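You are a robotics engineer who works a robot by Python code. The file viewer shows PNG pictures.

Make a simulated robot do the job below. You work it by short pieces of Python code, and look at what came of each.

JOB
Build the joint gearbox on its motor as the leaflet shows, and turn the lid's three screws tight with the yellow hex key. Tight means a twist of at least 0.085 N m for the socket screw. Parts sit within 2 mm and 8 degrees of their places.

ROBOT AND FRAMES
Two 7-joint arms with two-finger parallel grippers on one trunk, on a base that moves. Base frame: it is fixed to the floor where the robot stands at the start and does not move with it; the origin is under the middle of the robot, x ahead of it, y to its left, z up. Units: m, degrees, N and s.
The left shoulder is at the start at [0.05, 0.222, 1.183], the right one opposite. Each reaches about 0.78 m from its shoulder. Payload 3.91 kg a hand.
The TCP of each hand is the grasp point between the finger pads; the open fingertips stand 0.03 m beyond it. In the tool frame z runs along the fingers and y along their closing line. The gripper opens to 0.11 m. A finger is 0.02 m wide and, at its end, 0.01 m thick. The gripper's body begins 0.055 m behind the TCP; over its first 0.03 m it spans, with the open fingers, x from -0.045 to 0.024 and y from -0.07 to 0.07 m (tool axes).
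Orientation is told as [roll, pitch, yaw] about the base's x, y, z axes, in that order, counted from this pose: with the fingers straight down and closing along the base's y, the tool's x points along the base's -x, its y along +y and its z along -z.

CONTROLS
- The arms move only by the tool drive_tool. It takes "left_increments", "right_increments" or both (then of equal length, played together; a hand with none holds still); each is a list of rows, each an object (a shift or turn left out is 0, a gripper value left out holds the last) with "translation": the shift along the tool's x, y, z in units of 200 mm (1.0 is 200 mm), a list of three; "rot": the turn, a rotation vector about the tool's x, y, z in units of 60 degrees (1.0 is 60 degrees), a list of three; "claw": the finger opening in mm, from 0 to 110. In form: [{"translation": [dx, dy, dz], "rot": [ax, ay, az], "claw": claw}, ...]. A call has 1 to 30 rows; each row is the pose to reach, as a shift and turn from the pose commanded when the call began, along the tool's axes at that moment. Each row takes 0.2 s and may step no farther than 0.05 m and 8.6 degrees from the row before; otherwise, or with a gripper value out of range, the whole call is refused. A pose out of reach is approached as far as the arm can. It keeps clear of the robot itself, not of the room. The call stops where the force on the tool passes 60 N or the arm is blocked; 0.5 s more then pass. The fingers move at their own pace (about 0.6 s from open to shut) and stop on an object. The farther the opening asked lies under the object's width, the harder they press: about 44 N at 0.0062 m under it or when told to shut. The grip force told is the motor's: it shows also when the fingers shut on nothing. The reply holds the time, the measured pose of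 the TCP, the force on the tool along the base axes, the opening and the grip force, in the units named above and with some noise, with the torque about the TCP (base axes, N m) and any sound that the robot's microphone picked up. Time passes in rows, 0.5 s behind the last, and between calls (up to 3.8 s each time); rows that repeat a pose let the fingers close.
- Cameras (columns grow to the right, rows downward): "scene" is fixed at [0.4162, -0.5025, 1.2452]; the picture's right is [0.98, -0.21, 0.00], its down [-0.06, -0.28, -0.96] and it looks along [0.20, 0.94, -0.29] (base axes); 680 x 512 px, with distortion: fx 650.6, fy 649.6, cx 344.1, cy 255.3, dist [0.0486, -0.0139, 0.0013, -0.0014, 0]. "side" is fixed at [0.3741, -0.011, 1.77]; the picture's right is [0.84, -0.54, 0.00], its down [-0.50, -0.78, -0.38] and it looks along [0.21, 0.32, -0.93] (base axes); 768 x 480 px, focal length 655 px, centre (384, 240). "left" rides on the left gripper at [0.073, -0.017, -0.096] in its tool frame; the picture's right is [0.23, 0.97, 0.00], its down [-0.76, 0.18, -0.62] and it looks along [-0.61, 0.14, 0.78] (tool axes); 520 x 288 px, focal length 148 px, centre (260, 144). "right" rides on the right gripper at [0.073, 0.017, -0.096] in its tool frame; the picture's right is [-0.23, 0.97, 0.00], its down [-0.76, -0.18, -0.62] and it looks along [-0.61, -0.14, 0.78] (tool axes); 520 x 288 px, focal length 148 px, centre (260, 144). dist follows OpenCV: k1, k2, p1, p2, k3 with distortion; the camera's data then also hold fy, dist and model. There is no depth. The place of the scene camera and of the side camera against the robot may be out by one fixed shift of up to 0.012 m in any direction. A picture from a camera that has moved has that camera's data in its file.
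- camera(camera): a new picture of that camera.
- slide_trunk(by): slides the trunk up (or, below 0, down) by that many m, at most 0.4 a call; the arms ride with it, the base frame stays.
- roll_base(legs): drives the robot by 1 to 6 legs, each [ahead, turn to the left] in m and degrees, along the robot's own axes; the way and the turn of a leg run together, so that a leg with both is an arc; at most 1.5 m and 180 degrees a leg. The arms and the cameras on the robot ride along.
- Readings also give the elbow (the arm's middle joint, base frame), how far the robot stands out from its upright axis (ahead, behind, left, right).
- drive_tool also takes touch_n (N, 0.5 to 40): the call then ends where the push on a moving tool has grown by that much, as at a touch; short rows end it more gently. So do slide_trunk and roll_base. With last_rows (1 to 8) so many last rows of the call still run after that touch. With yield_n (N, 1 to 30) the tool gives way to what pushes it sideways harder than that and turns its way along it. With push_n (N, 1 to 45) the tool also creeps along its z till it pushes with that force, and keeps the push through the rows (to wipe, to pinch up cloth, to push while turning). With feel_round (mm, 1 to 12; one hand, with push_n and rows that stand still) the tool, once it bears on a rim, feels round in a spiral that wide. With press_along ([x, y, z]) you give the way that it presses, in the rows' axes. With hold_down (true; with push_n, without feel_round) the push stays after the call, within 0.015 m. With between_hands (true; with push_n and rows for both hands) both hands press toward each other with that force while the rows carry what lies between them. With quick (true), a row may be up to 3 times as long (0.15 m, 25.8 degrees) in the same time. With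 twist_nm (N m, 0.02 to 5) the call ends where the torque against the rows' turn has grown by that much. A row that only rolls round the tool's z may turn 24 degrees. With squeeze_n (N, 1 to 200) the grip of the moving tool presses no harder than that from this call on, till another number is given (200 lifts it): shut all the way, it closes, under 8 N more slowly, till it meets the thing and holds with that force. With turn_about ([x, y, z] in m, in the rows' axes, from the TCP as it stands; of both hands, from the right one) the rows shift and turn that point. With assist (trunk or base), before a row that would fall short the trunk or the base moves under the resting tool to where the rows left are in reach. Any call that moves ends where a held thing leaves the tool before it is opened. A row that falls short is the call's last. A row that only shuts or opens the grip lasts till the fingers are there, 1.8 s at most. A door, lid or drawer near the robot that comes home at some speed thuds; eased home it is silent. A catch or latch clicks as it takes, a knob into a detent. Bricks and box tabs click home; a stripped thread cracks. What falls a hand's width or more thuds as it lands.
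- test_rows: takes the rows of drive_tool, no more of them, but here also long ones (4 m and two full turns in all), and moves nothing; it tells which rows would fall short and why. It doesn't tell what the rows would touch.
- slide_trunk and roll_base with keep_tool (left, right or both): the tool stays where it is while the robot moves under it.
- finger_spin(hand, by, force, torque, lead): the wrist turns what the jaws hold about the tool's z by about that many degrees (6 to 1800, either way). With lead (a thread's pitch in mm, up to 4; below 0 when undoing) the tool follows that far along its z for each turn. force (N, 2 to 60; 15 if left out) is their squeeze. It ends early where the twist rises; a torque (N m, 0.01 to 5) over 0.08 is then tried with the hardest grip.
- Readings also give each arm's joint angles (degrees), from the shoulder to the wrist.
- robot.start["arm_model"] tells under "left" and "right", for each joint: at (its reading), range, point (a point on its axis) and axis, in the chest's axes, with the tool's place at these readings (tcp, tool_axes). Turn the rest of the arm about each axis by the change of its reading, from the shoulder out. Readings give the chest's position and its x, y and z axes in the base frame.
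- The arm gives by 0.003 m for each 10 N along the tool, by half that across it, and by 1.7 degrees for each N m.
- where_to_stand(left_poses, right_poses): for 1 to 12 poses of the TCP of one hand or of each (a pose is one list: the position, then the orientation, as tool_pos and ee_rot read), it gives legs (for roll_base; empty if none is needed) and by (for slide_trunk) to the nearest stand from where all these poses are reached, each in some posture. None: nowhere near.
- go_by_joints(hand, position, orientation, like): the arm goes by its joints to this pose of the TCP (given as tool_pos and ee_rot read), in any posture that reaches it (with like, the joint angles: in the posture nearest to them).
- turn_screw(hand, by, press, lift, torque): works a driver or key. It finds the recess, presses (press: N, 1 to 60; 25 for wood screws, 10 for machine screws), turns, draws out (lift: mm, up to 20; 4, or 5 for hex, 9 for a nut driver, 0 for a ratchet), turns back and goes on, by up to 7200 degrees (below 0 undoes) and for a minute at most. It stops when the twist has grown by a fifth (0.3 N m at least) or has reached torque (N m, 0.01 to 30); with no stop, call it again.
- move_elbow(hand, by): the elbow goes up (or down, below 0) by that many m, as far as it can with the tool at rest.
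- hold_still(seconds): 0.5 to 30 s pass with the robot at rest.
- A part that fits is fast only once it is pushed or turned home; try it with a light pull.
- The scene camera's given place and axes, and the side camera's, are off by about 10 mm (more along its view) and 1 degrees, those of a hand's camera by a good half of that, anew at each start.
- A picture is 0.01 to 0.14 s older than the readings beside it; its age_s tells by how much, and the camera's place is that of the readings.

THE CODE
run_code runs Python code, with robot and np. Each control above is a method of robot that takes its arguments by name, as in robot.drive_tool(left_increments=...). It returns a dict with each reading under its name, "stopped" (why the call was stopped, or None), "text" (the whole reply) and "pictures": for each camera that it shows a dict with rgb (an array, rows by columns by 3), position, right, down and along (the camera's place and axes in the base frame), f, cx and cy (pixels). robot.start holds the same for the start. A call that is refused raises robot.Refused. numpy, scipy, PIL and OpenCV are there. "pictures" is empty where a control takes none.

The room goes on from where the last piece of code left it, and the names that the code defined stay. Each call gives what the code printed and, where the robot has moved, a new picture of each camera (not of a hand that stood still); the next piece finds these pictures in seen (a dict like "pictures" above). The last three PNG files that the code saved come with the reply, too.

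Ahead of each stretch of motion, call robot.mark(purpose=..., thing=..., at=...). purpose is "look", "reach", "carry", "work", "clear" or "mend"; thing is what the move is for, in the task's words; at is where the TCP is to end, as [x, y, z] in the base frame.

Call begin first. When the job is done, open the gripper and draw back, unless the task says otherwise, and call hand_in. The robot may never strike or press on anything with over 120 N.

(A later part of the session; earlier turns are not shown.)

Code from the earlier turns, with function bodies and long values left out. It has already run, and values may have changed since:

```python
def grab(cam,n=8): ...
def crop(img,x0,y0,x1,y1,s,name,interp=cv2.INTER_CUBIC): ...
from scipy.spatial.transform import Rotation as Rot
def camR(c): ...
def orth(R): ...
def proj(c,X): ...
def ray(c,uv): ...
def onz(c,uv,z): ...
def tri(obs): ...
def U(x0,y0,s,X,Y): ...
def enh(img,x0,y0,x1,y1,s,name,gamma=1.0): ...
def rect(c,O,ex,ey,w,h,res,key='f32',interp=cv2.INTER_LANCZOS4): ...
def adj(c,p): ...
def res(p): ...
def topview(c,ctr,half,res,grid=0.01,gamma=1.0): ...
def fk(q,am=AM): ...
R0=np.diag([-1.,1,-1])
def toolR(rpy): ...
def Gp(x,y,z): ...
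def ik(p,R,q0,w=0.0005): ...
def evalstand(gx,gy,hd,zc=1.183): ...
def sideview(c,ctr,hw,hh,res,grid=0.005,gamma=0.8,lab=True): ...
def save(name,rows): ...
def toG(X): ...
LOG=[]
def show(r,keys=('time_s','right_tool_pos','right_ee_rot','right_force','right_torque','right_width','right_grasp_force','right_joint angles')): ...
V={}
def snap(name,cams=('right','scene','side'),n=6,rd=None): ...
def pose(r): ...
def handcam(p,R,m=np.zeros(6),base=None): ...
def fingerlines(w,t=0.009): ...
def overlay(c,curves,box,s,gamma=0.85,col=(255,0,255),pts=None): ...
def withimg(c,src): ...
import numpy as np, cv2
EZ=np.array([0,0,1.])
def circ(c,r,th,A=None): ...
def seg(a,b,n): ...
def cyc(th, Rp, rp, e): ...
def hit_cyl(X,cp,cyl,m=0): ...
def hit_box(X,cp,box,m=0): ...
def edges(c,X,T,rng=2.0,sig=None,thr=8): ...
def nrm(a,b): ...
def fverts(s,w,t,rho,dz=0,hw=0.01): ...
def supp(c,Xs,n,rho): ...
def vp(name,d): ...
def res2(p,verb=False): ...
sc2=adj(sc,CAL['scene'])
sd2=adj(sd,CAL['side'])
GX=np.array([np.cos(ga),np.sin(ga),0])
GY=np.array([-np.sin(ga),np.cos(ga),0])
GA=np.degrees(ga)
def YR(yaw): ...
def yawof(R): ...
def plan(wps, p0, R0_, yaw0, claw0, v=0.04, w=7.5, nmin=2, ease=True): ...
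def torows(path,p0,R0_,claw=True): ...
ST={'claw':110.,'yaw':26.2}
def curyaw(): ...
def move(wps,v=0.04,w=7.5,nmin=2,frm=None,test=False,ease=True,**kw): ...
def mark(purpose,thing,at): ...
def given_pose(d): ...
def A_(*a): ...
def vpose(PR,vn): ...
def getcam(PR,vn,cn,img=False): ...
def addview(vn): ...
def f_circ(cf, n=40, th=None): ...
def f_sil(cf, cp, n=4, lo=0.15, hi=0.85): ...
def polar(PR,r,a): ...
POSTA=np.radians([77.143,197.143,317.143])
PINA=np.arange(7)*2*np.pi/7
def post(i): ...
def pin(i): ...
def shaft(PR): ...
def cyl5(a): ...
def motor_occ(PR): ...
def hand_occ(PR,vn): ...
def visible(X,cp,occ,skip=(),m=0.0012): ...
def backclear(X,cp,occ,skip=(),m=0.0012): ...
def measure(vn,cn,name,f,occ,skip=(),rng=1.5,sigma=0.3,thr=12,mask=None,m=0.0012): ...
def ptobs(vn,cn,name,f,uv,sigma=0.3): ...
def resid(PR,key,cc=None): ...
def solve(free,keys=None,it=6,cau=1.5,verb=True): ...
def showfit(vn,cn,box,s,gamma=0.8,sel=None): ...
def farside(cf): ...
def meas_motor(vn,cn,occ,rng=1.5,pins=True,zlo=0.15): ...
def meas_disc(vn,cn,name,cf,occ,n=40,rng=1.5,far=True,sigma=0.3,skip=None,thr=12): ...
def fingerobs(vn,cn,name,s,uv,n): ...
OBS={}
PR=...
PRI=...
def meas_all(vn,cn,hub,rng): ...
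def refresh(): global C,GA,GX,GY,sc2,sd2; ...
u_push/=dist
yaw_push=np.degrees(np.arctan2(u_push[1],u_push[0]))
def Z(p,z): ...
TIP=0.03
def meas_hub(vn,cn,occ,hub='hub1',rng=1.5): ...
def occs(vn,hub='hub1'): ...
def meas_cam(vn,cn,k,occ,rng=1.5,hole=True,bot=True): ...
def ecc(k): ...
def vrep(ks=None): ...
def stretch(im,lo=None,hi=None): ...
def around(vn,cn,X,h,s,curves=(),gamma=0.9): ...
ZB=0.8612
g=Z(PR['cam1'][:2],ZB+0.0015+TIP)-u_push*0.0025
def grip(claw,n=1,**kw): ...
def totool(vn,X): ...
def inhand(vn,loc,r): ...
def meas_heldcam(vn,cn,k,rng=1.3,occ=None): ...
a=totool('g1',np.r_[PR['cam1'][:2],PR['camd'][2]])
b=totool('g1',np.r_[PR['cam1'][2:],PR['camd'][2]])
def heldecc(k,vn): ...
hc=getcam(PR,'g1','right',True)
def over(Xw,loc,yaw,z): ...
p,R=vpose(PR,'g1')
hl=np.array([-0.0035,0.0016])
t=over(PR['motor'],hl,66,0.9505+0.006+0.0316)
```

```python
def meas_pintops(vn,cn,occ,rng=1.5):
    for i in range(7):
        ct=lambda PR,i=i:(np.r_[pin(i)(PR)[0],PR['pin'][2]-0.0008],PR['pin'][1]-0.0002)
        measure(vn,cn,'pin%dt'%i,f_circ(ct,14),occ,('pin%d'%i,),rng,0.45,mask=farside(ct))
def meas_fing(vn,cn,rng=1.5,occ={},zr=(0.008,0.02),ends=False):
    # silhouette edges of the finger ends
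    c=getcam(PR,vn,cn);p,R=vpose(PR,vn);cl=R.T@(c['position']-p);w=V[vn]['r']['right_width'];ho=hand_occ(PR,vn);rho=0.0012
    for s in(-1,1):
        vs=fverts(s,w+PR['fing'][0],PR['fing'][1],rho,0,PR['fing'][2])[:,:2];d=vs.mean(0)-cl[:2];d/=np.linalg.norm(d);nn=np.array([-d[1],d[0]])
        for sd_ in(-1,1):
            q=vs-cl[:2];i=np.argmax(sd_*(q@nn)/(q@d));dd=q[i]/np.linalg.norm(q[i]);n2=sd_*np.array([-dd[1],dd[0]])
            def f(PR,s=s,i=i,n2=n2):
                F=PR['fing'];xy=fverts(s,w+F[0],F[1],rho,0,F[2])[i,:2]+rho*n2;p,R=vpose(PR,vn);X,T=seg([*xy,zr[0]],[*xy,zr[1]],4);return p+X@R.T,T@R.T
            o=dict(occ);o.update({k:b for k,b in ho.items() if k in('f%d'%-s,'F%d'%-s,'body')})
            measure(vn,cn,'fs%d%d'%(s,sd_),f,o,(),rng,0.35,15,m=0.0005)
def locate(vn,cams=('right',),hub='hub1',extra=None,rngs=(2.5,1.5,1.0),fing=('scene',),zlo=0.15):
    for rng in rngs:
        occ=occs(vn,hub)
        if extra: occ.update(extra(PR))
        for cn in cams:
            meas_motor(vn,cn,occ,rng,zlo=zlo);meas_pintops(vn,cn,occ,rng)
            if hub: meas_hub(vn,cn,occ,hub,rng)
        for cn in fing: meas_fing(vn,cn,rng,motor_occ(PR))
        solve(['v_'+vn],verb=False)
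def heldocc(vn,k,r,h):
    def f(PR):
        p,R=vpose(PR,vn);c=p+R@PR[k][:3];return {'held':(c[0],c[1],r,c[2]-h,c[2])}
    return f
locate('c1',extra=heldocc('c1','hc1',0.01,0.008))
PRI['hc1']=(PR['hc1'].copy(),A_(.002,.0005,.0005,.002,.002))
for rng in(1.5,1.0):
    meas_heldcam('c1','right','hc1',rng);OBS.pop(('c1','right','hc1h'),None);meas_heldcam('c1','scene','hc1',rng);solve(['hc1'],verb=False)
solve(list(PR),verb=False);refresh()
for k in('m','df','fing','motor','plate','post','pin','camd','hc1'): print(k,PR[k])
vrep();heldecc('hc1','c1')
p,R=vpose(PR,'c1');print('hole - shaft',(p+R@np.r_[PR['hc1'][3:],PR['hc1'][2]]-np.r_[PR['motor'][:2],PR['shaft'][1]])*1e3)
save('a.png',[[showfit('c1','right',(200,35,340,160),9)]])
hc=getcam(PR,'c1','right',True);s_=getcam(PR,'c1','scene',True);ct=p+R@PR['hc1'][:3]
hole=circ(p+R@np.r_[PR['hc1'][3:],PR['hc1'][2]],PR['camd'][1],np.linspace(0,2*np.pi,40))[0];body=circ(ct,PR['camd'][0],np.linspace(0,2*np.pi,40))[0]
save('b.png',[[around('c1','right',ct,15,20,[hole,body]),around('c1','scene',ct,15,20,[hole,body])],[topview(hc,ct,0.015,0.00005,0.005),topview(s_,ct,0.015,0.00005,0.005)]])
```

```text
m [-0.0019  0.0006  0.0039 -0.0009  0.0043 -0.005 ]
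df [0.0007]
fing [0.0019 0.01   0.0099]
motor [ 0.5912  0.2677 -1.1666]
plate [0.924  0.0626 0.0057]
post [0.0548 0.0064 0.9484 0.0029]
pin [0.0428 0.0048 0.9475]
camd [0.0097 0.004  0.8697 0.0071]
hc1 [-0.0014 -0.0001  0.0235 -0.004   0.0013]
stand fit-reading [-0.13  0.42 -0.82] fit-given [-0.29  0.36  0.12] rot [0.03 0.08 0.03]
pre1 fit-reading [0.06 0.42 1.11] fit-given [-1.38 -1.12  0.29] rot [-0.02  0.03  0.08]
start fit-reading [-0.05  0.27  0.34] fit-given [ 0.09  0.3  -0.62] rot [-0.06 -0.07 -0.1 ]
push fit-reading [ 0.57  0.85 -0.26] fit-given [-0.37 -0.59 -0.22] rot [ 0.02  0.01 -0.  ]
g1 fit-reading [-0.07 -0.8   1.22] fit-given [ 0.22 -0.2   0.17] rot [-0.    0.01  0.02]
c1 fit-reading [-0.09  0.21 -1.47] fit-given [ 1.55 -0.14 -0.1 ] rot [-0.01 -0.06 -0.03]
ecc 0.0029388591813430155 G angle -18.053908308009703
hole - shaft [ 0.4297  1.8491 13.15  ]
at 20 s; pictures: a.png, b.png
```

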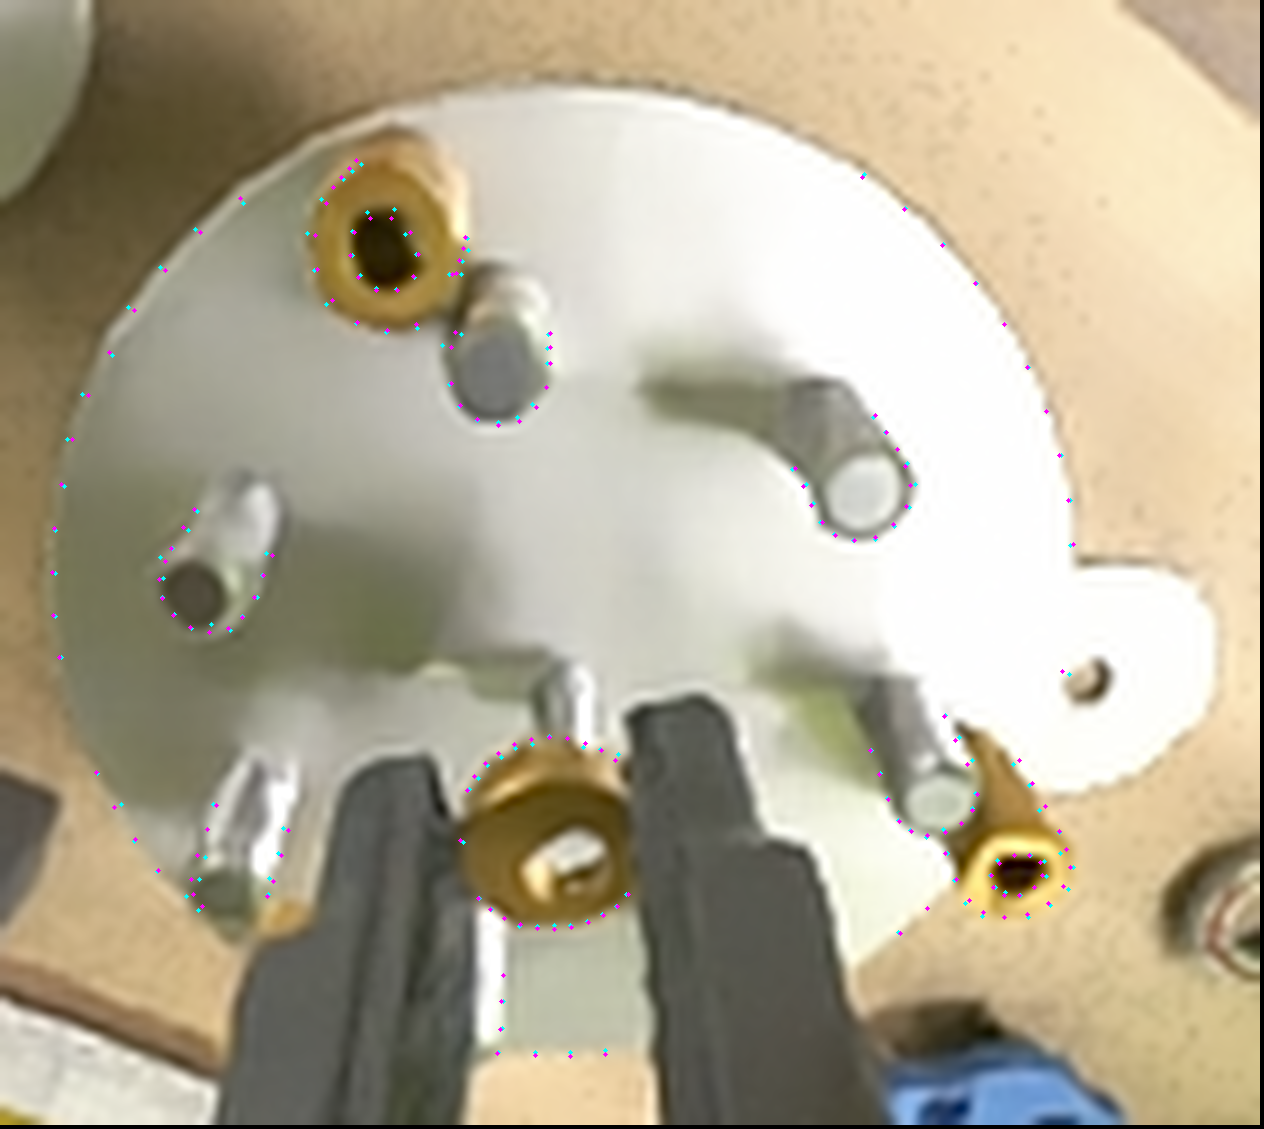

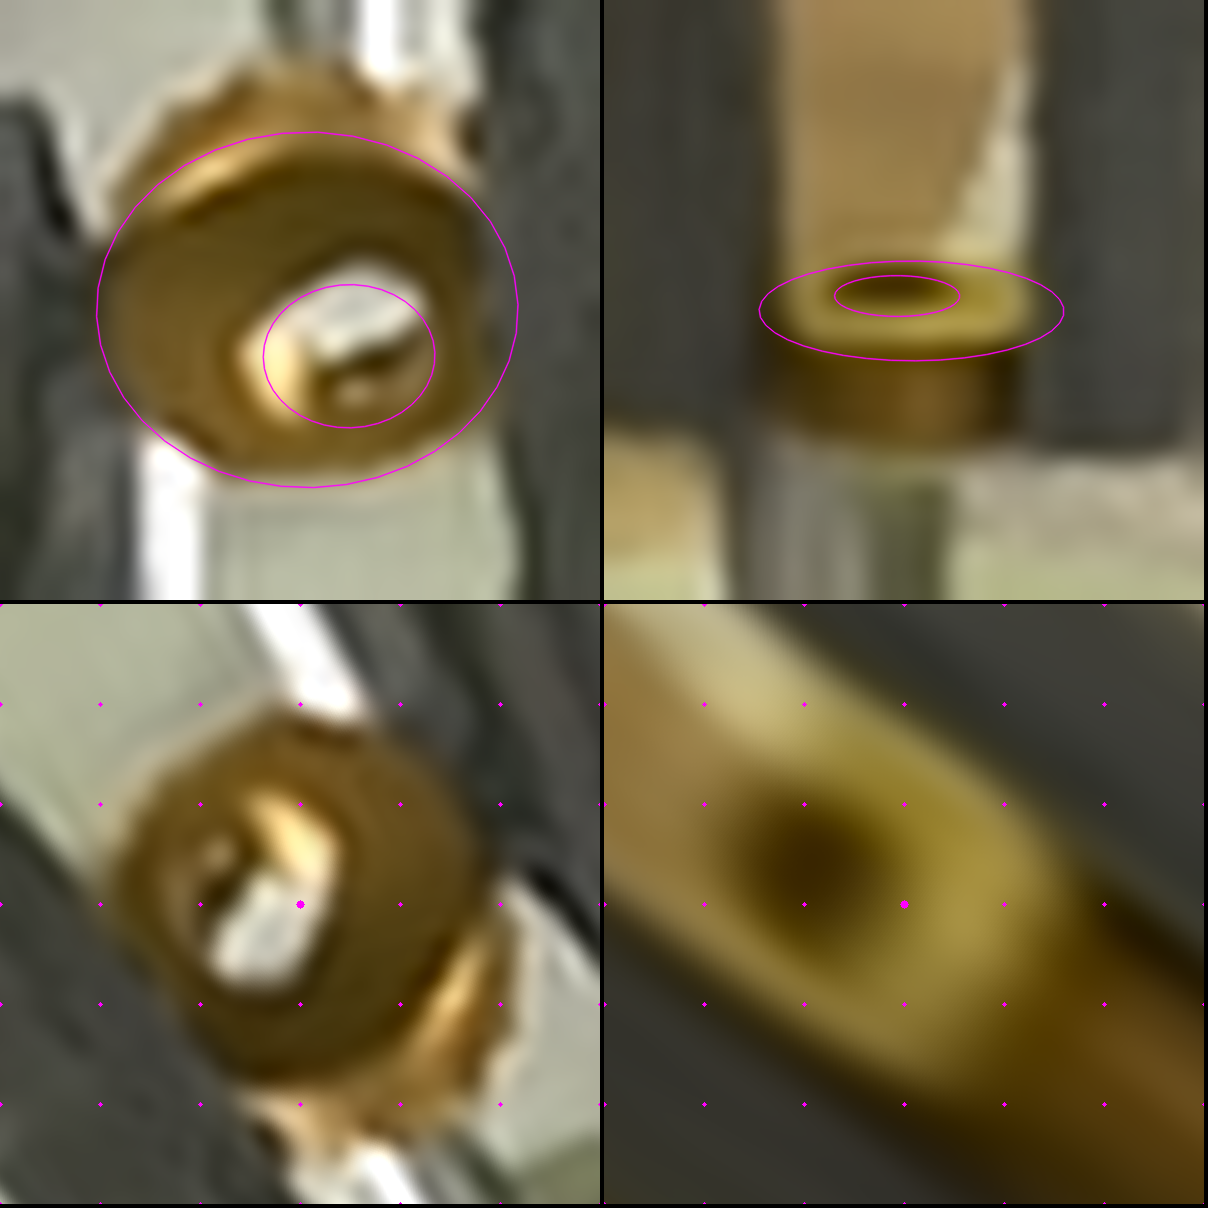

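```python
def quickfit(vn,**kw):
    snap(vn,('right','scene'));addview(vn);locate(vn,**kw);vrep([vn]);return vpose(PR,vn)
def rpy(R): return Rot.from_matrix(R@R0.T).as_euler('xyz',degrees=True).round(2)
hl=np.array([-0.0035,0.00105]);zb=PR['hc1'][2]+0.008
t=over(PR['motor'],hl,80.5,PR['shaft'][1]+0.002+zb)
r=move([(t,80.5)],v=0.004,w=5,frm=vpose(PR,'c1'))
p,R=quickfit('c2',extra=heldocc('c2','hc1',0.01,0.008))
def off(vn,loc,target=None):
    p,R=vpose(PR,vn);d=p+R@np.array(loc)-(np.r_[PR['motor'][:2],0] if target is None else target);print('offset G (mm)',round(d@GX*1e3,2),round(d@GY*1e3,2),'z',round(d[2],4),'rpy',rpy(R));return d
off('c2',[*hl,zb]);print(t,p)
save('a.png',[[around('c2','right',p+R@[0,0,0.03],24,14),around('c2','scene',p+R@[0,0,0.033],20,16)]])
```

```text
None | time_s=21.4 tool_pos=[0.5923, 0.2629, 0.9855] ee_rot=[0.1, 0.2, 80.5] force=[-0.1, 0.4, -0.6] torque=[0.01, -0.01, 0.0] width=0.0182 grasp_force=44.1 joint angles=[89.0, 40.6, -91.6, 103.8, -91.1, 88.1, -171.0]
    ["right joints allow a turn about the tool's z of: [340.0, 0.0]"]
c2 fit-reading [ 0.68  0.72 -1.85] fit-given [ 1.87  0.61 -1.39] rot [-0.07  0.03  0.01]
offset G (mm) 0.98 0.87 z 0.9521 rpy [ 0.27  0.24 80.47]
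[0.5916 0.2641 0.984 ] [0.593  0.2636 0.9836]
at 21 s; pictures: scene, right, side, a.png
```

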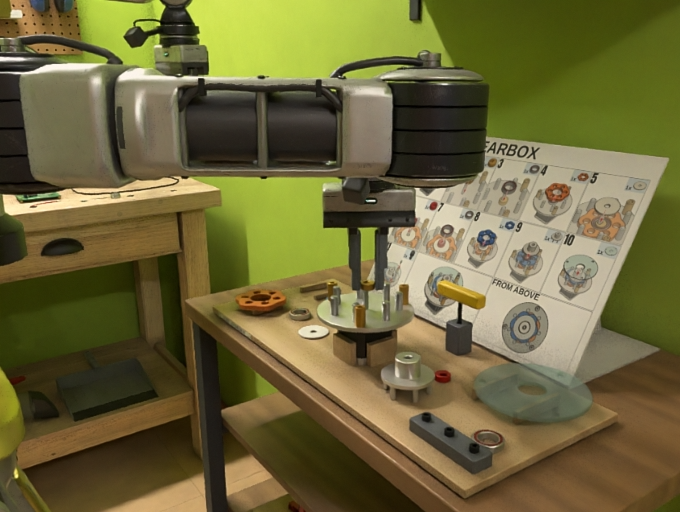

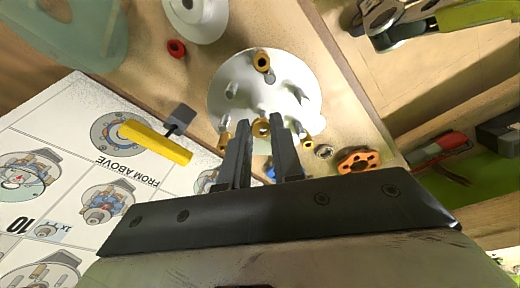

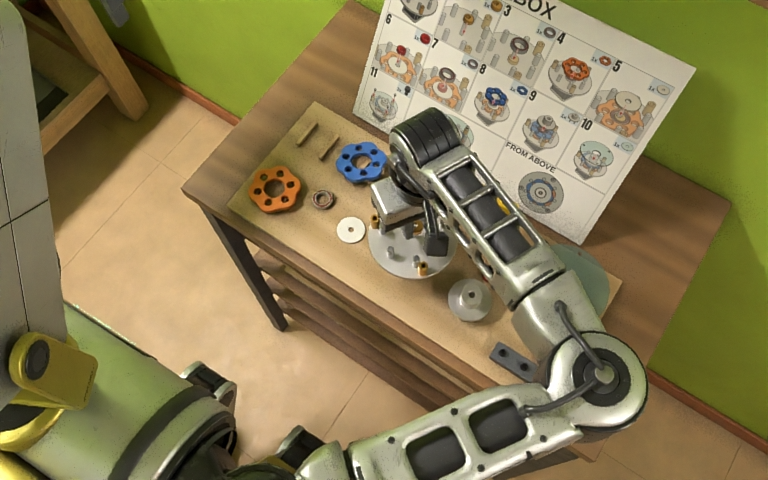

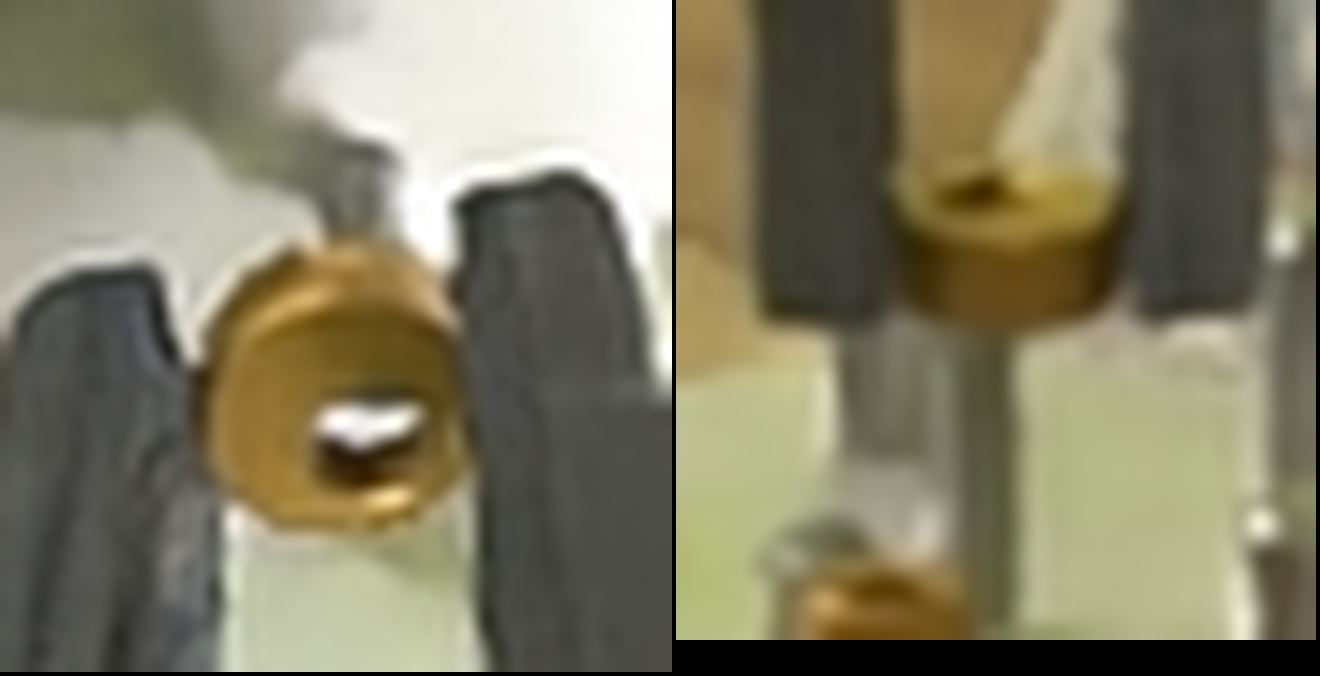

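```python
p,R=quickfit('c2b',extra=heldocc('c2b','hc1',0.01,0.008));off('c2b',[*hl,zb]);print(V['c2']['gp'],V['c2b']['gp'])
for rng in(1.5,1.0):
    meas_heldcam('c2b','right','hc1',rng);OBS.pop(('c2b','right','hc1h'),None);meas_heldcam('c2b','scene','hc1',rng);solve(['hc1'],verb=False)
print(PR['hc1']);heldecc('hc1','c2b')
hc=getcam(PR,'c2b','right',True);ct=p+R@PR['hc1'][:3]
save('a.png',[[showfit('c2b','right',(200,35,340,160),8)],[topview(hc,ct,0.015,0.00005,0.005)]])
```

```text
c2b fit-reading [ 0.69  0.72 -1.85] fit-given [ 1.89  0.61 -1.39] rot [-0.07  0.04  0.02]
offset G (mm) 0.99 0.88 z 0.9521 rpy [ 0.28  0.24 80.47]
[0.5911 0.263  0.985 ] [0.5911 0.263  0.985 ]
[-0.0014 -0.0001  0.0233 -0.0039  0.0013]
ecc 0.0028495757937215148 G angle -3.188712060273528
at 21 s; pictures: a.png
```

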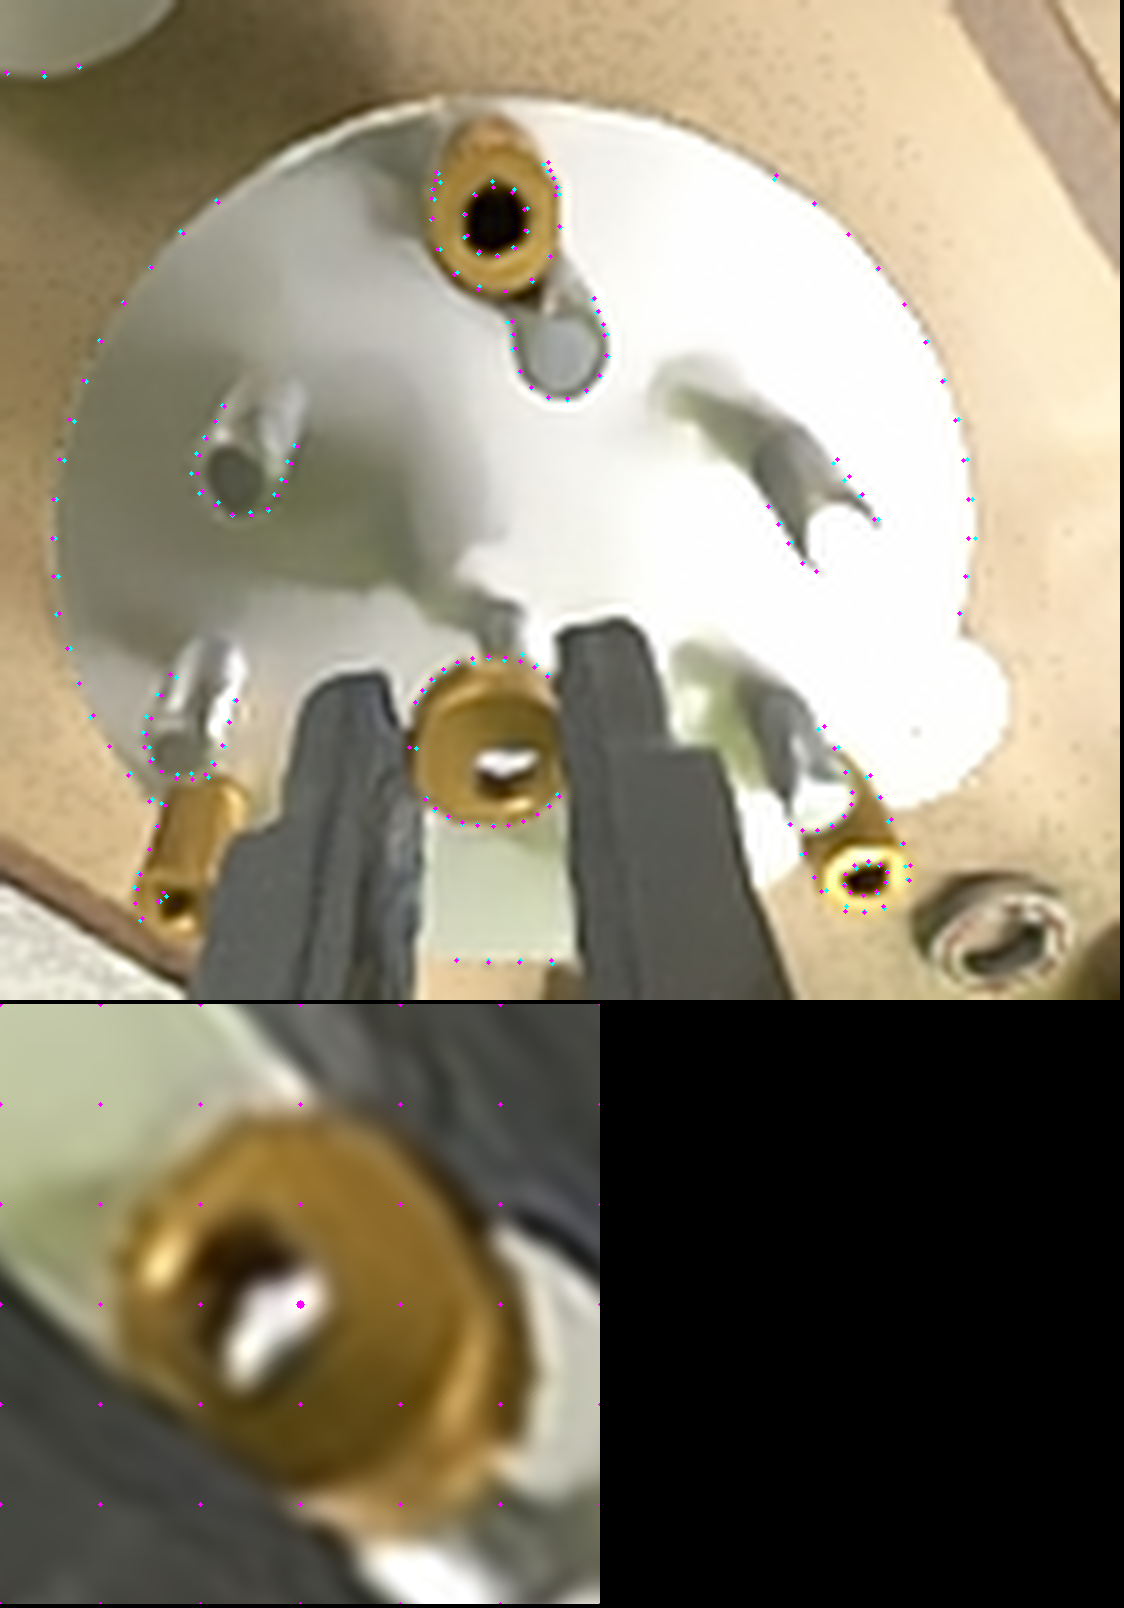

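```python
def nudge(d,dyaw=0,n=1,**kw):
    p,R=pose(LOG[-1]);rows=[{'translation':(R.T@np.array(d)*(i+1)/n/0.2).tolist(),'rot':[0,0,-dyaw*(i+1)/n/60]} for i in range(n)]
    r=robot.drive_tool(right_increments=rows,**kw);LOG.append(r);ST['yaw']+=dyaw;show(r);return r
def push(f,n=3,**kw):
    r=robot.drive_tool(right_increments=[{'translation':[0,0,0]}]*n,push_n=f,**kw);LOG.append(r);show(r);return r
r=nudge(-0.001*GX-0.0009*GY-0.0005*EZ)
p,R=quickfit('c3',extra=heldocc('c3','hc1',0.01,0.008));d=off('c3',[*hl,zb])
if np.hypot(*d[:2])<0.0012:
    mark('work','brass cam',Z(p,PR['plate'][0]+zb))
    r=push(8,feel_round=2.5)
    p,R=quickfit('c4',extra=heldocc('c4','hc1',0.01,0.008));d=off('c4',[*hl,zb])
    save('a.png',[[around('c4','right',p+R@[0,0,0.03],24,14),around('c4','scene',p+R@[0,0,0.025],25,13)]])
```

```text
None | time_s=21.9 tool_pos=[0.5902, 0.2637, 0.9845] ee_rot=[0.2, 0.2, 80.3] force=[0.9, 0.8, 0.7] torque=[0.0, -0.03, 0.03] width=0.0182 grasp_force=44.4 joint angles=[89.0, 40.5, -91.6, 104.2, -91.1, 88.2, -170.4]
    ["right joints allow a turn about the tool's z of: [340.0, 0.0]"]
c3 fit-reading [ 0.48  0.62 -0.53] fit-given [ 1.42  1.27 -0.11] rot [-0.07 -0.02  0.01]
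offset G (mm) -0.51 -0.92 z 0.9525 rpy [ 0.18  0.28 80.31]
None | time_s=41.3 tool_pos=[0.5911, 0.2652, 0.9547] ee_rot=[-0.2, 0.1, 79.6] force=[2.9, -5.6, 7.9] torque=[-0.09, -0.11, -0.03] width=0.0182 grasp_force=43.7 joint angles=[84.9, 40.0, -92.0, 103.6, -95.2, 86.1, -169.7]
    ["right joints allow a turn about the tool's z of: [340.0, 0.0]", 'the right tool went since the first touch: [-0.0005, 0.0003, 0.0]']
c4 fit-reading [ 0.14 -0.96 -0.75] fit-given [1.   0.67 0.35] rot [-0.02  0.1  -0.13]
offset G (mm) -0.12 -0.25 z 0.9224 rpy [-0.14  0.25 79.63]
at 41 s; pictures: scene, right, side, a.png
```

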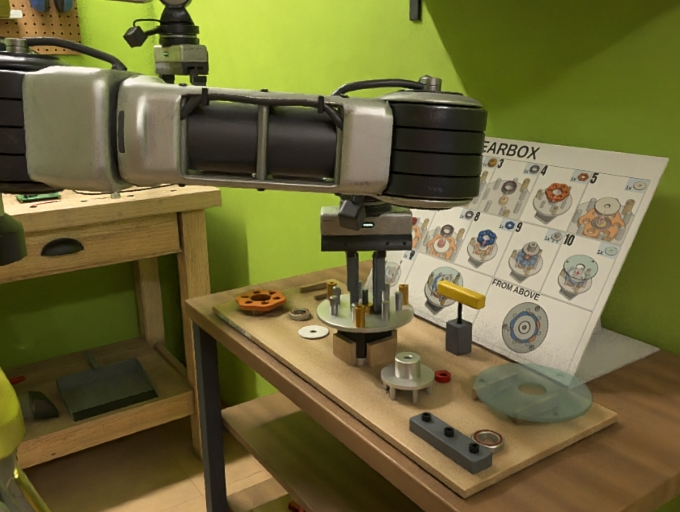

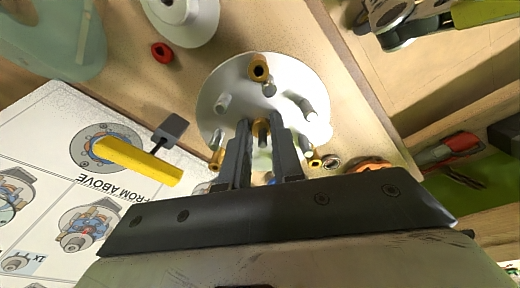

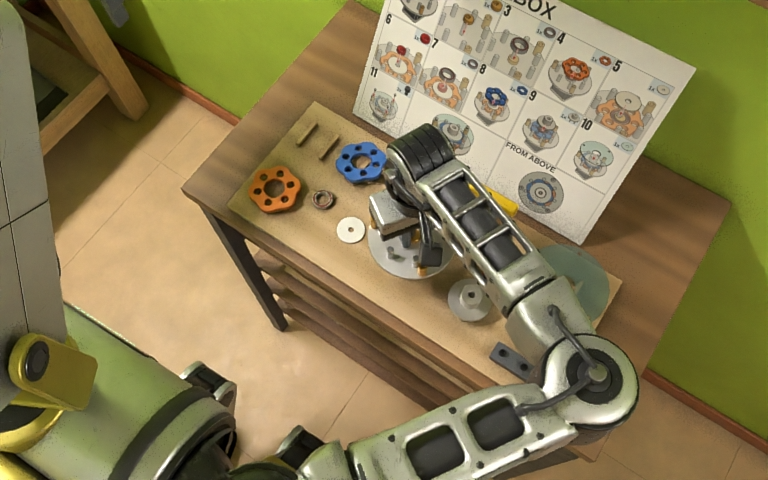

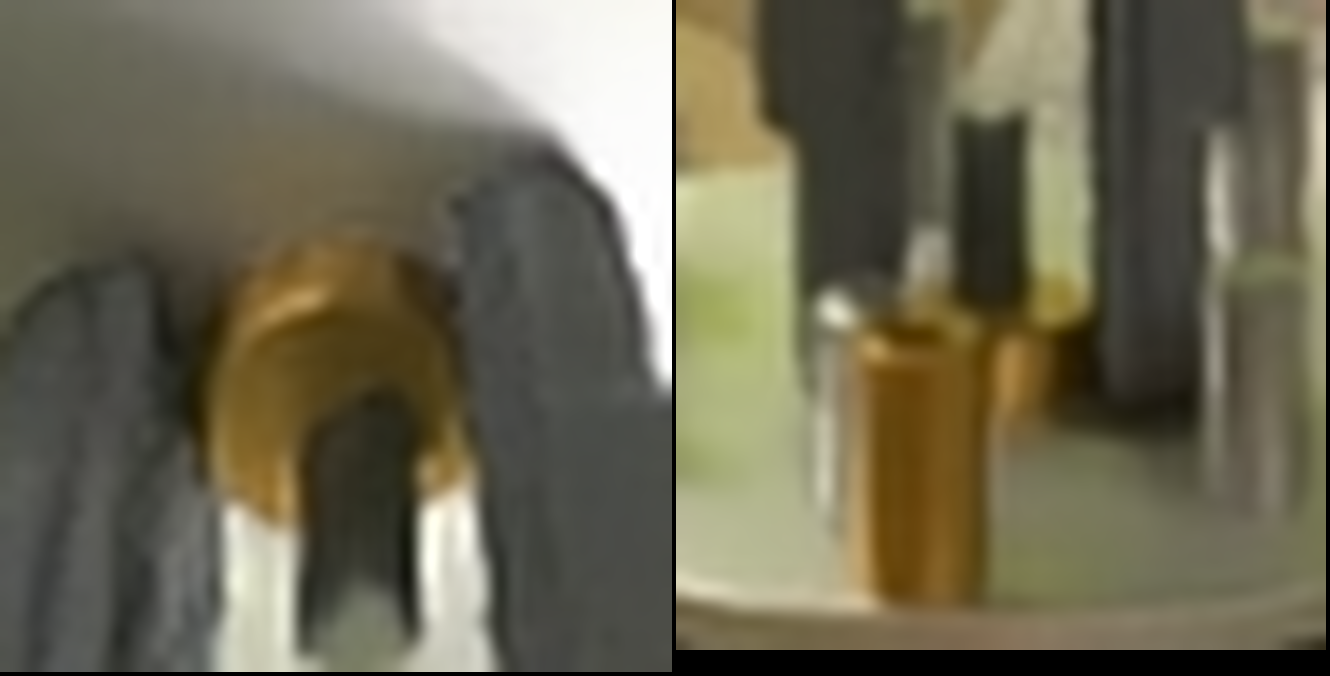

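```python
print(tri([(sc2,U(228,280,14,460,246)),(getcam(PR,'stand','right'),U(225,0,10,925,248))]))
oc=tri([(sc2,U(228,280,14,460,246)),(getcam(PR,'stand','right'),U(225,0,10,925,248))])[0]
# disc pose: x,y,z(top),angle of a valley, tilt x,y ; dims: Rp, rp, e, hole circle, hole r, bore r, thickness
PR['org']=np.r_[oc,np.radians(GA+17),0,0];PR['dd']=A_(0.0428,0.0052,0.0024,0.0252,0.0055,0.016,0.008);PRI['dd']=(PR['dd'].copy(),A_(.0003,.002,.001,.002,.002,.002,.001))
def dframe(q): return q[:3],Rot.from_rotvec([q[4],q[5],0]).as_matrix()@Rot.from_euler('z',q[3]).as_matrix()
def meas_cyc(vn,cn,name,ff,hoff,occ,rng=1.5,outline=True,thr=12,bottom=False,m=0.0012):
    th=np.linspace(0,2*np.pi,120,endpoint=False)
    def fo(PR,dz=0):
        c,A=ff(PR);X,T=cyc(th,*PR['dd'][:3]);return c+(X-[0,0,dz])@A.T,T@A.T
    def far(X,c):
        T=fo(PR)[1];n=np.cross(T,EZ);d=c['position']-X;d[:,2]=0;return (n*d).sum(1)<0.15*np.linalg.norm(d,axis=1)
    if outline: measure(vn,cn,name+'o',fo,occ,(name,),rng,0.3,thr,mask=far,m=m)
    if bottom: measure(vn,cn,name+'ob',lambda PR:fo(PR,PR['dd'][6]),occ,(name,),rng,0.4,thr,mask=lambda X,c:~far(X,c),m=m)
    for i in range(6):
        def cf(PR,i=i):
            c,A=ff(PR);a=np.radians(hoff+60*i);return c+A@[PR['dd'][3]*np.cos(a),PR['dd'][3]*np.sin(a),0],PR['dd'][4],A
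        measure(vn,cn,name+'h%d'%i,f_circ(cf,14),occ,(name,),rng,0.35,thr,m=m)
    def cb(PR): c,A=ff(PR);return c,PR['dd'][5],A
    measure(vn,cn,name+'c',f_circ(cb,36),occ,(name,),rng,0.35,thr,m=m)
PRI['org']=(PR['org'].copy(),A_(.01,.01,.01,.3,.002,.002))
for rng in(2.5,1.5,1.0):
    for vn,cn in(('stand','right'),('stand','side'),('start','scene'),('c1','right')):
        meas_cyc(vn,cn,'org',lambda PR:dframe(PR['org']),30,hand_occ(PR,vn),rng,bottom=cn=='scene')
    solve(['org','dd'],verb=rng==1)
print(toG(PR['org'][:3]),np.degrees(PR['org'][3])-GA)
# blue disc, tilted
bc=tri([(sd2,U(325,135,14,505,990-630)),(getcam(PR,'stand','right'),U(225,0,10,542,928))]);print(bc)
ax=np.cross(EZ,-(GX-GY)/np.sqrt(2))*np.radians(11)
PR['blu']=np.r_[bc[0],np.radians(GA+15),ax[:2]];PRI['blu']=(PR['blu'].copy(),A_(.01,.01,.01,.3,.2,.2))
for rng in(2.5,2,1.5,1.0):
    for vn,cn in(('stand','right'),('start','side'),('start','right'),('c1','right')):
        meas_cyc(vn,cn,'blu',lambda PR:dframe(PR['blu']),0,occs(vn),rng)
    solve(['blu'],verb=False)
solve(['org','blu','dd'])
n=dframe(PR['blu'])[1][:,2];print(toG(PR['blu'][:3]),np.degrees(PR['blu'][3])-GA,'normal G',n@GX,n@GY,np.degrees(np.arccos(n[2])))
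save('a.png',[[showfit('stand','side',(240,158,310,222),9),showfit('start','side',(328,132,398,196),9)],[showfit('stand','right',(285,0,350,60),9),showfit('stand','right',(255,70,300,115),13)]])
```

```text
(array([0.4691, 0.4617, 0.8789]), [array([0.1, 0. ]), array([ 0.1, -0.2])])
n 706 mad 0.4
   org [ 0.469   0.4627  0.8784 -0.8639  0.0023 -0.0007] +- [0.04 0.07 0.06 2.12 1.52 1.51]
   dd [0.0429 0.0056 0.0024 0.0254 0.0057 0.0159 0.0071] +- [0.29 0.29 0.07 0.06 0.04 0.06 0.15]
[-0.2273 -0.0356  0.8784] 17.346748087757852
(array([0.6049, 0.4319, 0.8777]), [array([-0.2,  0.2]), array([-0. ,  0.1])])
n 1271 mad 0.42
   org [ 0.469   0.4627  0.8784 -0.864   0.0023 -0.0008] +- [0.04 0.07 0.06 2.12 1.5  1.51]
   blu [ 0.6062  0.4333  0.8757 -0.9175 -0.1742  0.0589] +- [0.06 0.09 0.12 2.75 2.63 2.81]
   dd [0.0429 0.0056 0.0023 0.0254 0.0056 0.0159 0.0071] +- [0.29 0.28 0.05 0.05 0.03 0.05 0.15]
[-0.1463  0.079   0.8757] 14.272458551346247 normal G -0.1361760868438812 0.12198667878441448 10.534303015602868
at 41 s; pictures: a.png
```

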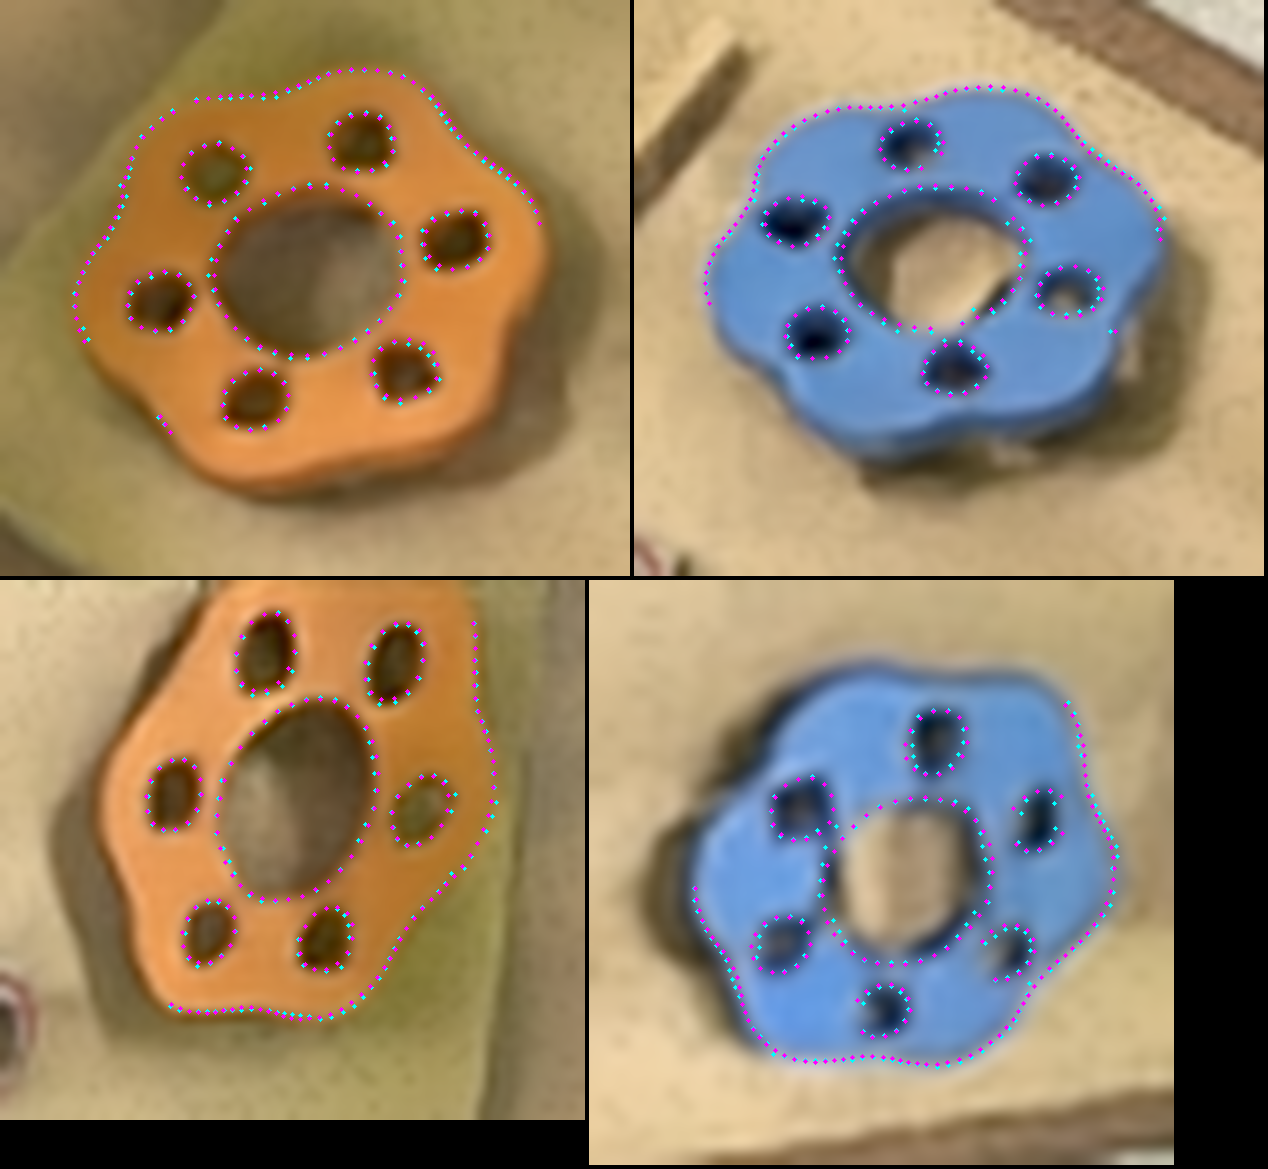

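```python
import matplotlib
def gripsearch(ctr,rot,openm=0.0012,t=0.0102):
    th=np.linspace(0,2*np.pi,1440,endpoint=False);X,T=cyc(th,0.0429,0.0053,0.00235);Rz=Rot.from_euler('z',rot,degrees=True).as_matrix();X=(X@Rz.T)[:,:2]+ctr;T=(T@Rz.T)[:,:2];N=np.c_[T[:,1],-T[:,0]]
    obst=[(0.0428*np.array([np.cos(a),np.sin(a)]),0.0048) for a in PINA]+[(0.0548*np.array([np.cos(a),np.sin(a)]),0.0063) for a in POSTA]
    out=[]
    for phi in np.arange(0,180,1.):
        y=np.array([np.cos(np.radians(phi)),np.sin(np.radians(phi))]);x=np.array([y[1],-y[0]]);xs=X@x;ys=X@y
        for d in np.arange(-0.036,0.0361,0.0005):
            m=np.where(abs(xs-d)<=0.0099)[0]
            if len(m)<4: continue
            i1=m[ys[m].argmax()];i0=m[ys[m].argmin()];l=X[i1]-X[i0];l/=np.linalg.norm(l)
            ang=max(np.degrees(np.arccos(min(1,N[i1]@l))),np.degrees(np.arccos(min(1,-N[i0]@l))))
            cl=1
            for (a,b) in((ys[i1],ys[i1]+t+openm),(ys[i0]-t-openm,ys[i0])):
                for c,r in obst:
                    dx=max(abs(c@x-d)-0.01,0);dy=max(a-c@y,c@y-b,0);cl=min(cl,np.hypot(dx,dy)-r)
            out.append((phi,d*1e3,cl*1e3,ang,(xs[i1]-d)*1e3,(xs[i0]-d)*1e3,(ys[i1]-ys[i0])*1e3,(ys[i1]+ys[i0])/2*1e3,((xs[i1]+xs[i0])/2-ctr@x)*1e3))
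    return np.array(out)
for nm,ctr,rot in(('orange',A_(0.00235,0),0),('blue',A_(-0.00235,0),30)):
    o_=gripsearch(ctr,rot);print(nm,'phi d clear cone x1 x0 width ymid com')
    for lim in(3,10,18,25,35):
        s=o_[o_[:,3]<lim];s=s[np.argsort(-s[:,2])];used=[]
        for q in s:
            if all(abs(q[0]-u[0])>15 or abs(q[1]-u[1])>8 for u in used): used.append(q)
            if len(used)==3: break
        for q in used: print('  ',lim,q.round(1))
```

```text
Traceback (most recent call last):
  File "code33", line 1, in <module>
    import matplotlib
ModuleNotFoundError: No module named 'matplotlib'
at 41 s; pictures: none, as the robot has not moved
```

```python
def gripsearch(ctr,rot,openm=0.0012,t=0.0102):
    th=np.linspace(0,2*np.pi,1440,endpoint=False);X,T=cyc(th,0.0429,0.0053,0.00235);Rz=Rot.from_euler('z',rot,degrees=True).as_matrix();X=(X@Rz.T)[:,:2]+ctr;T=(T@Rz.T)[:,:2];N=np.c_[T[:,1],-T[:,0]]
    oc_=np.array([0.0428*np.array([np.cos(a),np.sin(a)]) for a in PINA]+[0.0548*np.array([np.cos(a),np.sin(a)]) for a in POSTA]);orr=np.array([0.0048]*7+[0.0063]*3)
    out=[]
    for phi in np.arange(0,180,1.):
        y=np.array([np.cos(np.radians(phi)),np.sin(np.radians(phi))]);x=np.array([y[1],-y[0]]);xs=X@x;ys=X@y;ox=oc_@x;oy=oc_@y
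        for d in np.arange(-0.036,0.0361,0.0005):
            m=np.where(abs(xs-d)<=0.0099)[0]
            if len(m)<4: continue
            i1=m[ys[m].argmax()];i0=m[ys[m].argmin()];l=X[i1]-X[i0];l/=np.linalg.norm(l)
            ang=max(np.degrees(np.arccos(min(1,N[i1]@l))),np.degrees(np.arccos(min(1,-N[i0]@l))))
            cl=1;dx=np.maximum(abs(ox-d)-0.01,0)
            for (a,b) in((ys[i1],ys[i1]+t+openm),(ys[i0]-t-openm,ys[i0])):
                dy=np.maximum(np.maximum(a-oy,oy-b),0);cl=min(cl,(np.hypot(dx,dy)-orr).min())
            out.append((phi,d*1e3,cl*1e3,ang,(xs[i1]-d)*1e3,(xs[i0]-d)*1e3,(ys[i1]-ys[i0])*1e3,(ys[i1]+ys[i0])/2*1e3,((xs[i1]+xs[i0])/2-ctr@x)*1e3))
    return np.array(out)
GS={}
for nm,ctr,rot in(('orange',A_(0.00235,0),0),('blue',A_(-0.00235,0),30)):
    o_=GS[nm]=gripsearch(ctr,rot);print(nm,'phi d clear cone x1 x0 width ymid com')
    for lim in(3,10,18,25,35):
        s=o_[o_[:,3]<lim];s=s[np.argsort(-s[:,2])];used=[]
        for q in s:
            if all(abs(q[0]-u[0])>15 or abs(q[1]-u[1])>8 for u in used): used.append(q)
            if len(used)==3: break
        for q in used: print('  ',lim,q.round(1))
```

```text
orange phi d clear cone x1 x0 width ymid com
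   3 [115.   -9.    3.2   2.6  -1.7   1.5  73.6  -2.  -11.3]
   3 [34.   9.5  0.9  2.3 -6.6 -9.8 79.8  1.9 -0. ]
   3 [146.    9.5   0.9   2.3  -9.8  -6.6  79.8  -1.9   0. ]
   10 [37.  10.5  3.9  9.3 -6.4 -9.9 79.4  1.9  1. ]
   10 [115.   -9.    3.2   2.6  -1.7   1.5  73.6  -2.  -11.3]
   10 [145.   11.5   2.6   9.3  -9.7  -8.2  79.6  -2.    1.2]
   18 [ 90.  -29.5   5.3  17.2   9.8   9.8  57.4  -0.  -22.1]
   18 [37.  10.5  3.9  9.3 -6.4 -9.9 79.4  1.9  1. ]
   18 [115.   -9.    3.2   2.6  -1.7   1.5  73.6  -2.  -11.3]
   25 [ 90.  -29.5   5.3  17.2   9.8   9.8  57.4  -0.  -22.1]
   25 [64.  29.   4.5 24.6 -9.8 -9.7 71.6  0.7 17.1]
   25 [37.  10.5  3.9  9.3 -6.4 -9.9 79.4  1.9  1. ]
   35 [64.  31.5  7.  34.  -9.8 -9.8 69.4  1.  19.6]
   35 [ 90.  -29.5   5.3  17.2   9.8   9.8  57.4  -0.  -22.1]
   35 [37.  10.5  3.9  9.3 -6.4 -9.9 79.4  1.9  1. ]
blue phi d clear cone x1 x0 width ymid com
   3 [116.   -9.5   4.    2.3   5.8   9.   79.8   1.   -0. ]
   3 [35.   9.   0.7  2.6  2.5 -0.7 73.6 -2.9 11.3]
   3 [145.    9.    0.7   2.6  -0.7   2.5  73.6   2.9  11.3]
   10 [116.   -9.5   4.    2.3   5.8   9.   79.8   1.   -0. ]
   10 [ 90.  -26.5   2.2   9.8   9.8   9.8  73.3  -0.  -14.4]
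   10 [144.    9.5   0.9   3.2  -1.5   2.3  73.6   3.1  11.3]
   18 [ 90.  -28.5   4.2  16.8   9.8   9.8  72.3   0.  -16.4]
   18 [116.   -9.5   4.    2.3   5.8   9.   79.8   1.   -0. ]
   18 [167.   -8.    2.6  15.    2.4   9.8  78.5   2.4  -1.4]
   25 [ 90.  -30.5   6.2  24.    9.8   9.8  70.8   0.  -18.4]
   25 [116.   -9.5   4.    2.3   5.8   9.   79.8   1.   -0. ]
   25 [67.  32.5  3.6 24.7 -9.8 -9.8 55.6 -2.6 24.9]
   35 [ 90.  -33.    8.7  33.3   9.8   9.8  68.2   0.  -20.8]
   35 [68.  31.   4.8 31.1 -9.9 -9.8 57.  -2.7 23.4]
   35 [116.   -9.5   4.    2.3   5.8   9.   79.8   1.   -0. ]
at 41 s; pictures: none, as the robot has not moved
```

```python
ZB=0.8625
def ridge(c,X,T,rng=2.0):
    im=c['f32'];red=(im[...,0]-im[...,1])/(im.sum(2)+30)*3;u=proj(c,X);t=proj(c,X+1e-4*T)-u;t/=np.linalg.norm(t,axis=1)[:,None];n=np.c_[t[:,1],-t[:,0]]
    s=np.arange(-rng-1.5,rng+1.51,0.1);pr=0
    for k,w in((-.7,.3),(0,.4),(.7,.3)):
        q=u[:,None,:]+s[None,:,None]*n[:,None,:]+k*t[:,None,:];pr=pr+w*cv2.remap(red.astype(np.float32),q[...,0].astype(np.float32),q[...,1].astype(np.float32),cv2.INTER_CUBIC)
    g=pr[:,15:-15]-0.5*(pr[:,:-30]+pr[:,30:]);s=s[15:-15];i=g.argmax(1);b=g.max(1)
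    return u+s[i][:,None]*n,n,(b>0.04)&(i>0)&(i<len(s)-1),b*300
def meas_ring(vn,cn,name,cf,occ,rng=1.5,m=0.0006):
    c=getcam(PR,vn,cn,True);f=f_circ(cf,40);X,T=f(PR);uv,n,ok,g=ridge(c,X,T,rng);ok&=visible(X,c['position'],occ,(),m);OBS.pop((vn,cn,name),None)
    if ok.any(): OBS[(vn,cn,name)]=dict(f=f,i=np.where(ok)[0],uv=uv[ok],n=n[ok],s=0.3*np.sqrt(1+(25/g[ok])**2))
PR['bd']=A_(0.0128)
for k,vs in(('brg1',[('start','side'),('stand','right'),('start','scene'),('c1','right')]),('brg2',[('start','side'),('start','scene'),('g1','right'),('push','right')])):
    for rng in(2,1.2):
        for vn,cn in vs: meas_ring(vn,cn,k+'r',lambda PR,k=k:(PR[k],PR['bd'][0]),occs(vn) if cn=='right' else {},rng)
        solve([k,'bd'],verb=rng<2)
p,R=vpose(PR,'c4')
mark('clear','brass cam',Z(p,1.0))
r=grip(28)
b1=Z(PR['brg1'],ZB+0.0015+TIP)
mark('reach','first bearing',b1)
r=move([(Z(p,0.975),79),(Z(0.9*p+0.1*b1,0.995),72,34),(Z(0.25*p+0.75*b1,0.985),42,46),(Z(b1,0.92),30,46)],v=0.03,frm=(p+[-0.0004,0.0008,-0.0024],R))
v=snap('b1');addview('b1');print(V['b1']['gp'])
save('a.png',[[around('b1','right',PR['brg1'],30,10),around('b1','scene',np.r_[PR['motor'][:2],0.93],30,10)]])
```

```text
n 139 mad 0.58
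   brg1 [0.5235 0.4125 0.87  ] +- [0.08 0.15 0.21]
   bd [0.0129] +- [0.06]
n 299 mad 0.42
   brg2 [0.6629 0.0355 0.8706] +- [0.05 0.05 0.05]
   bd [0.0129] +- [0.03]
None | time_s=42.3 tool_pos=[0.5914, 0.2646, 0.9537] ee_rot=[-0.2, 0.2, 79.7] force=[0.1, 0.1, 0.4] torque=[-0.01, 0.03, -0.03] width=0.028 grasp_force=0.1 joint angles=[84.9, 40.0, -92.0, 103.5, -95.2, 86.1, -169.7]
    ["right joints allow a turn about the tool's z of: [340.0, 0.0]"]
None | time_s=45.1 tool_pos=[0.5198, 0.4122, 0.9201] ee_rot=[0.1, 0.2, 30.6] force=[0.4, 0.5, -0.1] torque=[0.0, 0.02, -0.04] width=0.0456 grasp_force=0.2 joint angles=[80.8, 10.7, -93.4, 84.7, -98.3, 84.2, -109.7]
    ["right joints allow a turn about the tool's z of: [300.0, -60.0]"]
[0.5199 0.4135 0.9195]
at 45 s; pictures: scene, right, side, a.png
```

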